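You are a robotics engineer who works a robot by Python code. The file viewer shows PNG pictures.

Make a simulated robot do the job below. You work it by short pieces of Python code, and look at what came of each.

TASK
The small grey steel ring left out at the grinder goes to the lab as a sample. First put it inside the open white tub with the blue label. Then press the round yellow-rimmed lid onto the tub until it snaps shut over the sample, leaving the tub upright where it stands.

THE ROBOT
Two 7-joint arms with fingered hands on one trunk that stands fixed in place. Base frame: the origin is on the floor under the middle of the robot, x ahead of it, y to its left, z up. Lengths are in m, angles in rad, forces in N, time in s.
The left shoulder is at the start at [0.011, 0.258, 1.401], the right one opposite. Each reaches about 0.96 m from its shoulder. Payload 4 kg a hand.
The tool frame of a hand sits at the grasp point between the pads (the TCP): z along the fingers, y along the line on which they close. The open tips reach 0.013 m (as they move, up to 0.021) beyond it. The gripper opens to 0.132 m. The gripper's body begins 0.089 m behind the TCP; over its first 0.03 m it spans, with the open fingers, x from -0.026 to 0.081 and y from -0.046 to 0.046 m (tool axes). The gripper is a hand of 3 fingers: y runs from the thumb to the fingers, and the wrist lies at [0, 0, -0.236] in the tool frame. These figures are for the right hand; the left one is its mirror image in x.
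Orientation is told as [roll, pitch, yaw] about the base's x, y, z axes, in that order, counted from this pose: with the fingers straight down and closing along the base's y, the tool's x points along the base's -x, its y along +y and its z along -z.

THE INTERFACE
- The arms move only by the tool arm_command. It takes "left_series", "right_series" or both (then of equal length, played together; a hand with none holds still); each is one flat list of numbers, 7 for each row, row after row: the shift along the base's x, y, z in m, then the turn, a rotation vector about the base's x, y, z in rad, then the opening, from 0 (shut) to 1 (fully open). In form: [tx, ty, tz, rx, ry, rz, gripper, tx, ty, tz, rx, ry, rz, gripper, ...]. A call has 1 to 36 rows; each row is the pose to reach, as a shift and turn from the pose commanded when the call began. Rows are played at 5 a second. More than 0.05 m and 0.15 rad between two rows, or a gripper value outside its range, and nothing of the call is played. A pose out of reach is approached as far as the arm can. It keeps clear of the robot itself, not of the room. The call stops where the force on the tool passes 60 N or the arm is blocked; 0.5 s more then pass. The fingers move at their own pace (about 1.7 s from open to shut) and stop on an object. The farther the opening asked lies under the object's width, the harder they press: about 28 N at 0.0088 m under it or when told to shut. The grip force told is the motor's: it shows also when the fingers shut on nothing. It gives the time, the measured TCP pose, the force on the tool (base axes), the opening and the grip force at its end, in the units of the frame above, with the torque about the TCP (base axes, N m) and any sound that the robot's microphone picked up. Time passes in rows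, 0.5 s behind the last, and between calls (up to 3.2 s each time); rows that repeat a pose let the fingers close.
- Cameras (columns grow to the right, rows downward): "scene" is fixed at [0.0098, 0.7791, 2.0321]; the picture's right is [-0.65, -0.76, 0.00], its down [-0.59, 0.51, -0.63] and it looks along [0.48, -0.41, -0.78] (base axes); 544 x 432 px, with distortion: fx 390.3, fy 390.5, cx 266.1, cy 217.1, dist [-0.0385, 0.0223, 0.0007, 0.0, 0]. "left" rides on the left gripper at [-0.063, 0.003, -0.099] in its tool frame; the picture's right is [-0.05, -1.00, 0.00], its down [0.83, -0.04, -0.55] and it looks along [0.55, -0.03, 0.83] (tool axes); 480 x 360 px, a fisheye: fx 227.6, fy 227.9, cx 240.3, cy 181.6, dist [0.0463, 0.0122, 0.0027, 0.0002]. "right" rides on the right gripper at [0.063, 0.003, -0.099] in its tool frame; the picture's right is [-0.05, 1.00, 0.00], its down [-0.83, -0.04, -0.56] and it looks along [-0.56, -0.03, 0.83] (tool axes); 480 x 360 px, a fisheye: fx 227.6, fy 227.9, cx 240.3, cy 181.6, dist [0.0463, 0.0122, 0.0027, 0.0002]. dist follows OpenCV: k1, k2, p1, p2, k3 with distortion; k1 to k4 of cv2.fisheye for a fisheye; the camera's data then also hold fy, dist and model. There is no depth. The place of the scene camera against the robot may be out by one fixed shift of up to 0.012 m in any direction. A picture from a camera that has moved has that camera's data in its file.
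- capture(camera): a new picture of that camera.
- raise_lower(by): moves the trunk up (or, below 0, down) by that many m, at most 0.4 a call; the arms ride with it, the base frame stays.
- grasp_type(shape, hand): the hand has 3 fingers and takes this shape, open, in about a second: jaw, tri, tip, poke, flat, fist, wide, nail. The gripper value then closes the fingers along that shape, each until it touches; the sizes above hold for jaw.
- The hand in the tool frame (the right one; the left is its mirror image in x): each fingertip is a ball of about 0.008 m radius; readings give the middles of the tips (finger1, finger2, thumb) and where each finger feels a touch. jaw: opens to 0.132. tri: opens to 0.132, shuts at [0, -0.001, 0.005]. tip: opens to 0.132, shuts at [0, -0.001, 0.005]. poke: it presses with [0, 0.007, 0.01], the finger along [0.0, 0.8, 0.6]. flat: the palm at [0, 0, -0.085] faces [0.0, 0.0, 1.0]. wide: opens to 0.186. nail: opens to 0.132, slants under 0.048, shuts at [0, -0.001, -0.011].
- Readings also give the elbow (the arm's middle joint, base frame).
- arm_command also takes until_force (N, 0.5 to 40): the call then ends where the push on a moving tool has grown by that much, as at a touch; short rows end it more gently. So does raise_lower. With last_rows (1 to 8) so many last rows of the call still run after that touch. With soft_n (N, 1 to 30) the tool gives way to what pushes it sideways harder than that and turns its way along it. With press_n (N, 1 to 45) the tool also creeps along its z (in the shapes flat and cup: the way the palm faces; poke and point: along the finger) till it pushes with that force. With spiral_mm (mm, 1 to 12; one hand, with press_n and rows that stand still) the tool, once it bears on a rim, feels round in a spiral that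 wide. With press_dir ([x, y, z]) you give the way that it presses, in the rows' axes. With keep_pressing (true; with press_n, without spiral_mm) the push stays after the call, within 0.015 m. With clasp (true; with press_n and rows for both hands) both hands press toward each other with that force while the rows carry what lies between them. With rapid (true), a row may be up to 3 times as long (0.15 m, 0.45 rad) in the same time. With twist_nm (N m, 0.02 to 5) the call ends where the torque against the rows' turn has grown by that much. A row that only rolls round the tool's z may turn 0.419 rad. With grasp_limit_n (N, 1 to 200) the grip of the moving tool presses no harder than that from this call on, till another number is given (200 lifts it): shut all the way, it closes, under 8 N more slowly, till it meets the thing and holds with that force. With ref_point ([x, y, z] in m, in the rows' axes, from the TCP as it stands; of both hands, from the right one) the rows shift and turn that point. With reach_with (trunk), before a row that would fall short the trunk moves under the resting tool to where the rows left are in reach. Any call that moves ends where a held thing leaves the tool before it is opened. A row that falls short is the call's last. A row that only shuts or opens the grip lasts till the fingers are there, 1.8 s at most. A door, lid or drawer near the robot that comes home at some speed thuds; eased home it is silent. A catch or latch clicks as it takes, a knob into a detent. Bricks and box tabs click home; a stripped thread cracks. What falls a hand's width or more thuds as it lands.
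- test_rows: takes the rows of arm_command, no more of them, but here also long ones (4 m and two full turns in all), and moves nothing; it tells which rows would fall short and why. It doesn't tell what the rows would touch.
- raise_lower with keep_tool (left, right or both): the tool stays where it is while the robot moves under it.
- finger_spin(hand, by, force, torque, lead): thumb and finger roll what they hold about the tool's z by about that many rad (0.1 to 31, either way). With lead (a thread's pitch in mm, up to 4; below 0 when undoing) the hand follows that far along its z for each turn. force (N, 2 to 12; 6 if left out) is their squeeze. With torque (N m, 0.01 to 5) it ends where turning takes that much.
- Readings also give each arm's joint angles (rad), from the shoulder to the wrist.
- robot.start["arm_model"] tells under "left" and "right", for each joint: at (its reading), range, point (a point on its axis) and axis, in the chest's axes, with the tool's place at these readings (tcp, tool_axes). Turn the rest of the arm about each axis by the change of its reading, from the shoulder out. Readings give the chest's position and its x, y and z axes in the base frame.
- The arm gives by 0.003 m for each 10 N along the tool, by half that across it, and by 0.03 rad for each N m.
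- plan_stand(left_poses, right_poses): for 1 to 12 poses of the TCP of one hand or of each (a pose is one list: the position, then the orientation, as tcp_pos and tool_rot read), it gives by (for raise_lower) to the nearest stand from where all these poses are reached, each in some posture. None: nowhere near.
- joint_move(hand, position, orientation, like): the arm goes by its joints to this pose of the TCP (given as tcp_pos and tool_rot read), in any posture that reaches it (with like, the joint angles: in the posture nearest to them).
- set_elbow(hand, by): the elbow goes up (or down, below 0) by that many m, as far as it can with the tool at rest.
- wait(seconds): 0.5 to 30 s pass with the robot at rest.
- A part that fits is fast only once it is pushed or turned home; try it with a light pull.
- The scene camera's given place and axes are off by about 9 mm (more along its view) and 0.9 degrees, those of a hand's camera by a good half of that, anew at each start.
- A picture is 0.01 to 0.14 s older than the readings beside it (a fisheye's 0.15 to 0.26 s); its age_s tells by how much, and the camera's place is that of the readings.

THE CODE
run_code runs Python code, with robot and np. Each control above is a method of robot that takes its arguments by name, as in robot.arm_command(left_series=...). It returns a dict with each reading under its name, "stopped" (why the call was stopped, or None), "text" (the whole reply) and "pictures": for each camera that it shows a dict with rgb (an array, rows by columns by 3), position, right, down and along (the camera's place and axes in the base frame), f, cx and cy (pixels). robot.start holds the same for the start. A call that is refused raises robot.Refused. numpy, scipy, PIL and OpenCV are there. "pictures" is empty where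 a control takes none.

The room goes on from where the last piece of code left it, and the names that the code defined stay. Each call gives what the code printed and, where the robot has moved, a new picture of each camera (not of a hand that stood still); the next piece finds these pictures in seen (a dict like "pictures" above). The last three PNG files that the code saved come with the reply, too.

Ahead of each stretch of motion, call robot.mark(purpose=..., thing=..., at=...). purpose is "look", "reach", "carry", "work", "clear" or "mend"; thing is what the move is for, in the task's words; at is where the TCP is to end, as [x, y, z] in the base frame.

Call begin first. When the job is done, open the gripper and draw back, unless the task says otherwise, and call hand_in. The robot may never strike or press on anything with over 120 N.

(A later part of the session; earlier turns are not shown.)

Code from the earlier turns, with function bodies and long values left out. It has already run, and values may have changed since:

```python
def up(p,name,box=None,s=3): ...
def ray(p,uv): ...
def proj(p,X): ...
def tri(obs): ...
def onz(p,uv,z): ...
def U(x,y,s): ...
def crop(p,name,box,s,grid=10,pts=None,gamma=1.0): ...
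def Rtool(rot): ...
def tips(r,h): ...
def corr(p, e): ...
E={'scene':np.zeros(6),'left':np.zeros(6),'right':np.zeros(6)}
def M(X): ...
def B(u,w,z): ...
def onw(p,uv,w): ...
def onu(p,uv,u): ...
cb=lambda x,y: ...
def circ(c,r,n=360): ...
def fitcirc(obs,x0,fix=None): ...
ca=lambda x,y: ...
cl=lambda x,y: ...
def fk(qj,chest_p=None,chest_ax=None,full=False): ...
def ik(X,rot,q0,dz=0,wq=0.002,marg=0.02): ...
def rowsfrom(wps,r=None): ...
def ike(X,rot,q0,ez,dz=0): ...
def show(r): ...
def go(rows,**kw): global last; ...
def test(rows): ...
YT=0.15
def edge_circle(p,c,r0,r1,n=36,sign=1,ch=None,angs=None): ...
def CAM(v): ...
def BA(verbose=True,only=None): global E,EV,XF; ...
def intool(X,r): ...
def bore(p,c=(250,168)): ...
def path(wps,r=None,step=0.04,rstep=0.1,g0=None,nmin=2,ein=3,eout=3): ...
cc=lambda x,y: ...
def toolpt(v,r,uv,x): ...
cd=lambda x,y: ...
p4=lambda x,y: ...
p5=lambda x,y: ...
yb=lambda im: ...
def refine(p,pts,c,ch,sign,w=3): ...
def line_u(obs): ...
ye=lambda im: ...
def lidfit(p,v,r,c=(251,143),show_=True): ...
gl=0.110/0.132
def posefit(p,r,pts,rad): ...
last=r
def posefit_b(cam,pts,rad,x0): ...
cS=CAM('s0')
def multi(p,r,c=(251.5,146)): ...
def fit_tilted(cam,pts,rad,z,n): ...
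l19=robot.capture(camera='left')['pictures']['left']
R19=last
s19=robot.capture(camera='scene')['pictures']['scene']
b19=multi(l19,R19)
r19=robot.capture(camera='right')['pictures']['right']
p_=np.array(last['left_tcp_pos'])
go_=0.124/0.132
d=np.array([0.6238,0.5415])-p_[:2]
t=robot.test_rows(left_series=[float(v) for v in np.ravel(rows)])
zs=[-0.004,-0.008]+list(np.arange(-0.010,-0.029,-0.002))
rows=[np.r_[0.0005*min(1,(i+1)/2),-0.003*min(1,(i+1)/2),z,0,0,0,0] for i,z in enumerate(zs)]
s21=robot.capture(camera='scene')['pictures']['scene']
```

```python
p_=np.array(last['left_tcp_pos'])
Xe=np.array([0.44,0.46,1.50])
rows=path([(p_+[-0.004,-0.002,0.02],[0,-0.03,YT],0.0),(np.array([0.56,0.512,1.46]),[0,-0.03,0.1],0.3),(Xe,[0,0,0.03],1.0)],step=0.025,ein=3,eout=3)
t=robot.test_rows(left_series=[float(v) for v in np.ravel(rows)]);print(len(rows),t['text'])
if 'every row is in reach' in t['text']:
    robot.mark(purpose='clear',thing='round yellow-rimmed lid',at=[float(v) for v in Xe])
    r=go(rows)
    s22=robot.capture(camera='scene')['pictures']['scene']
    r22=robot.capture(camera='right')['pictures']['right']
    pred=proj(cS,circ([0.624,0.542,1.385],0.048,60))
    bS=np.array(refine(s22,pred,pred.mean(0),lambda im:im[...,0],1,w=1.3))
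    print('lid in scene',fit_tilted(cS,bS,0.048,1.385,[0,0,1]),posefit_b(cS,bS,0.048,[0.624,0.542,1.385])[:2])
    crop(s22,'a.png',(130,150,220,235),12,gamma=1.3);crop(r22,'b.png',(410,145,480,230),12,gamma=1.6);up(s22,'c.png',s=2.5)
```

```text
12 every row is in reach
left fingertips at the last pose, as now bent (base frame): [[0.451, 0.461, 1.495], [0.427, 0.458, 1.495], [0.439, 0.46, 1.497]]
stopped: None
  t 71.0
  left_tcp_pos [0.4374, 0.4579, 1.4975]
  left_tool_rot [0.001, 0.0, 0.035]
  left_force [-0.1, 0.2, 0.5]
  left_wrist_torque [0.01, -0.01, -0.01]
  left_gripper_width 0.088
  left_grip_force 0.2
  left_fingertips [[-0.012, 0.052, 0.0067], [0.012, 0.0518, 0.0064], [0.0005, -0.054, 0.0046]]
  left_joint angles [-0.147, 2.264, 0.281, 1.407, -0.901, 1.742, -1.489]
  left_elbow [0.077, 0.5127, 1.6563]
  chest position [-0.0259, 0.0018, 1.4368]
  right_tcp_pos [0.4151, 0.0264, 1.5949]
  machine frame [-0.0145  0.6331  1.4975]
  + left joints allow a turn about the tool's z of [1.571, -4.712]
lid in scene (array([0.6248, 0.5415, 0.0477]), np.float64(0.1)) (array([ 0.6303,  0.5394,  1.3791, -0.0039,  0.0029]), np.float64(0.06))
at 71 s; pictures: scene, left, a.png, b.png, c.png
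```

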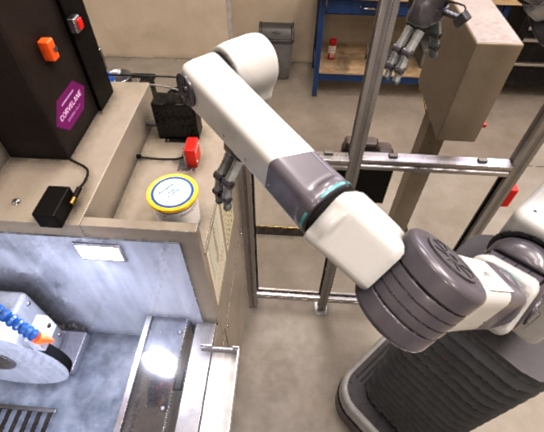

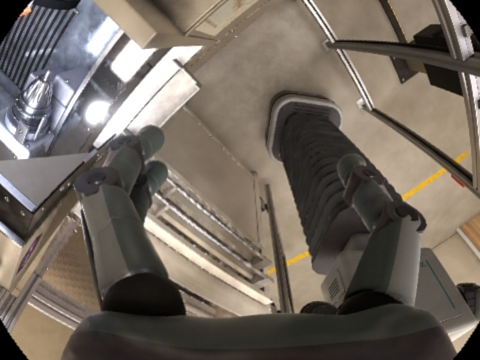

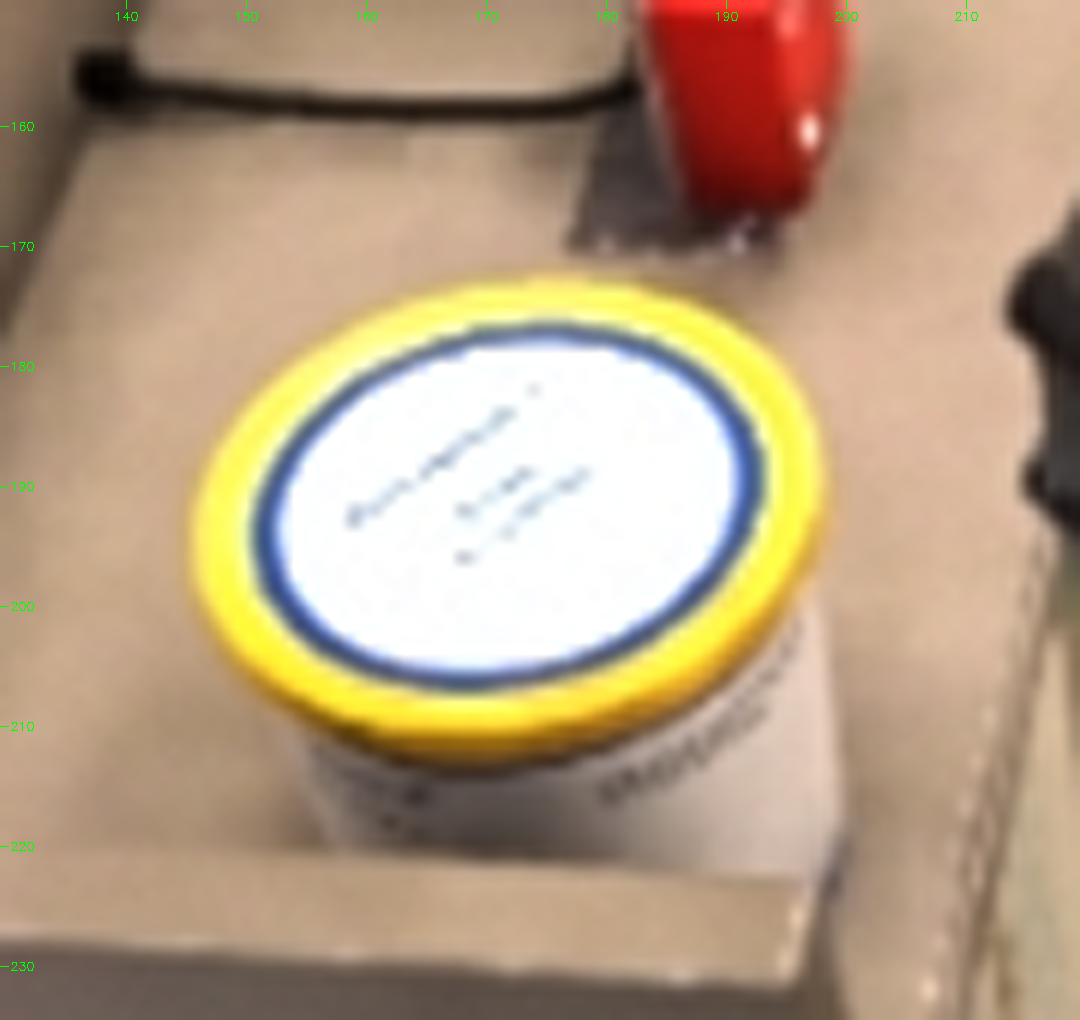

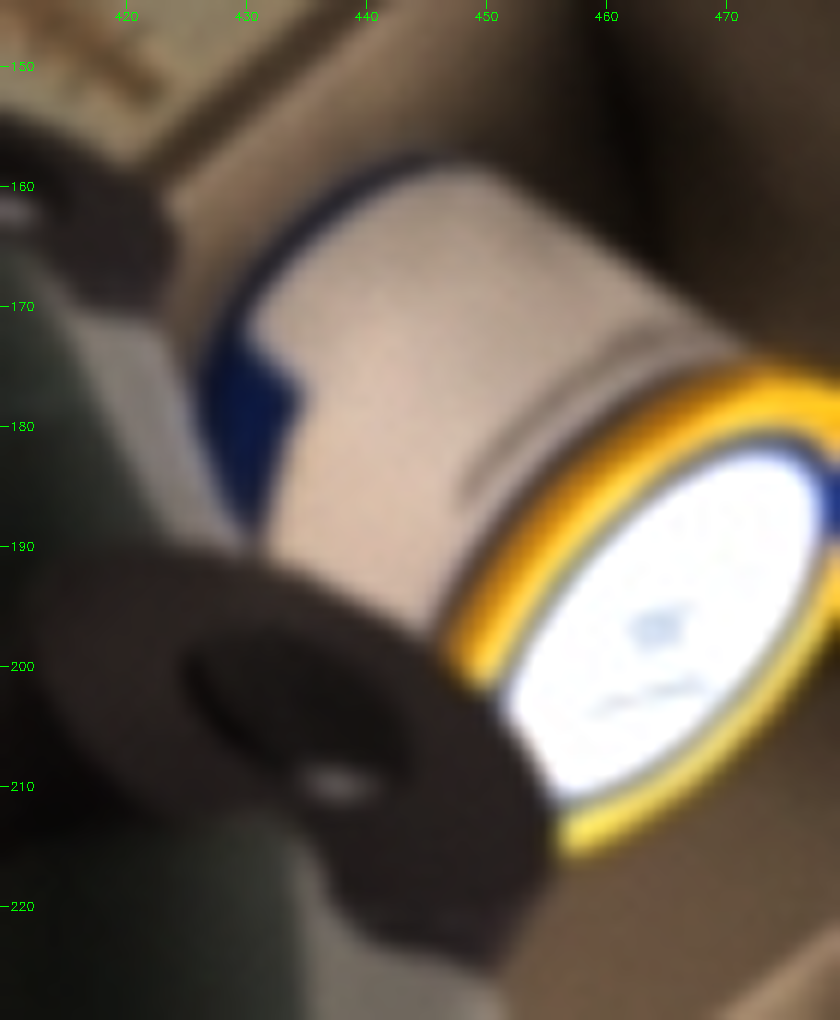

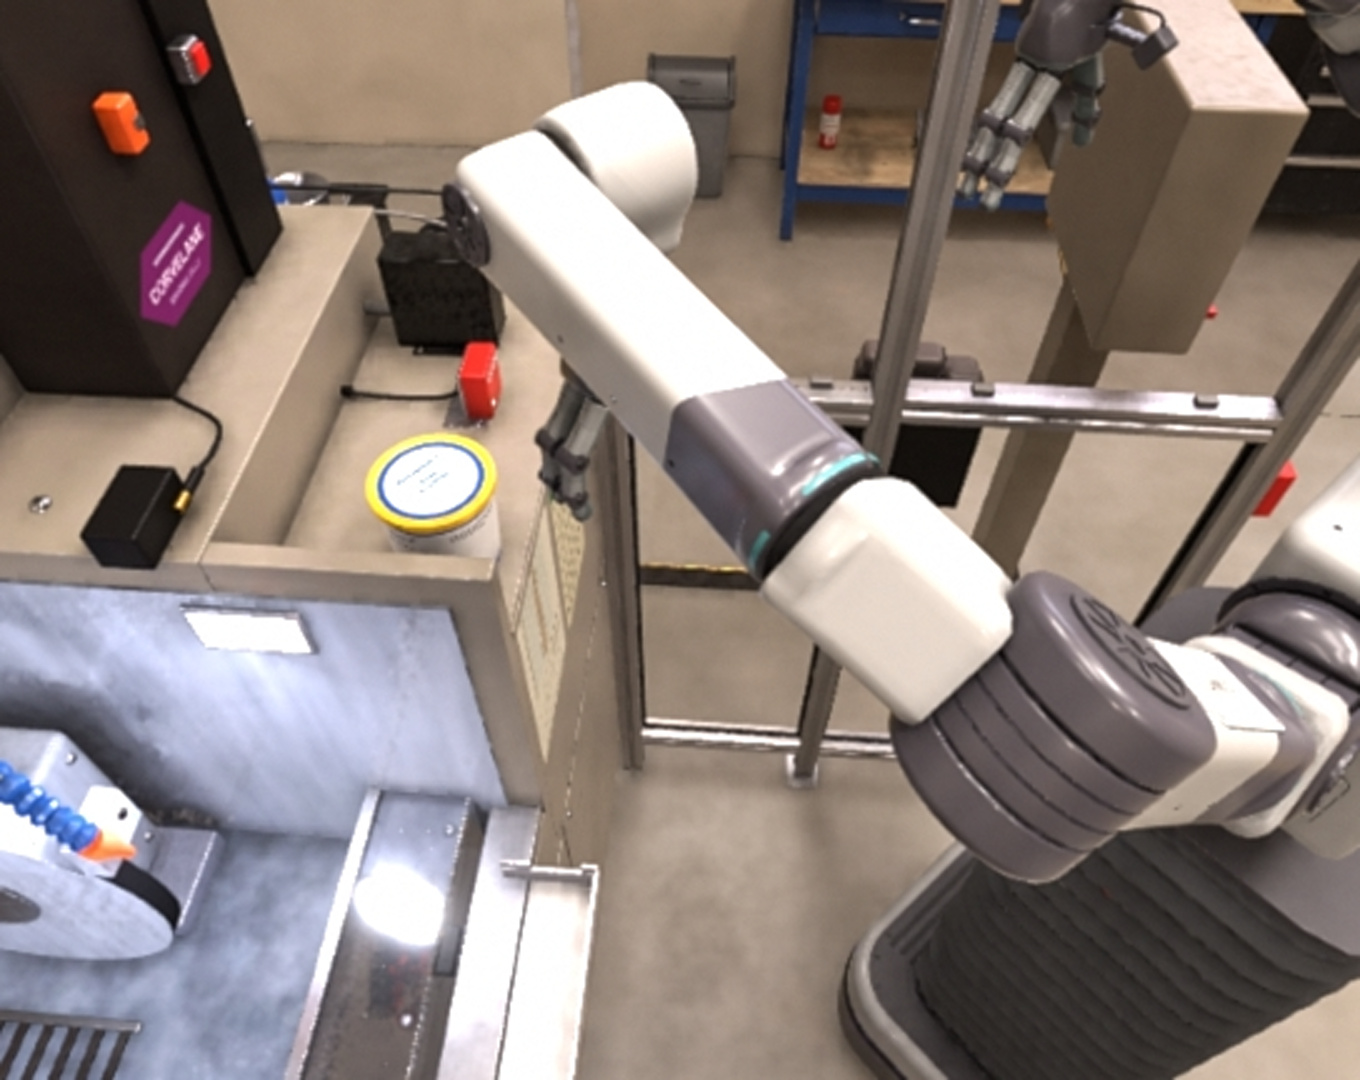

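Request:
hand_in()

```text
Handed in.
```

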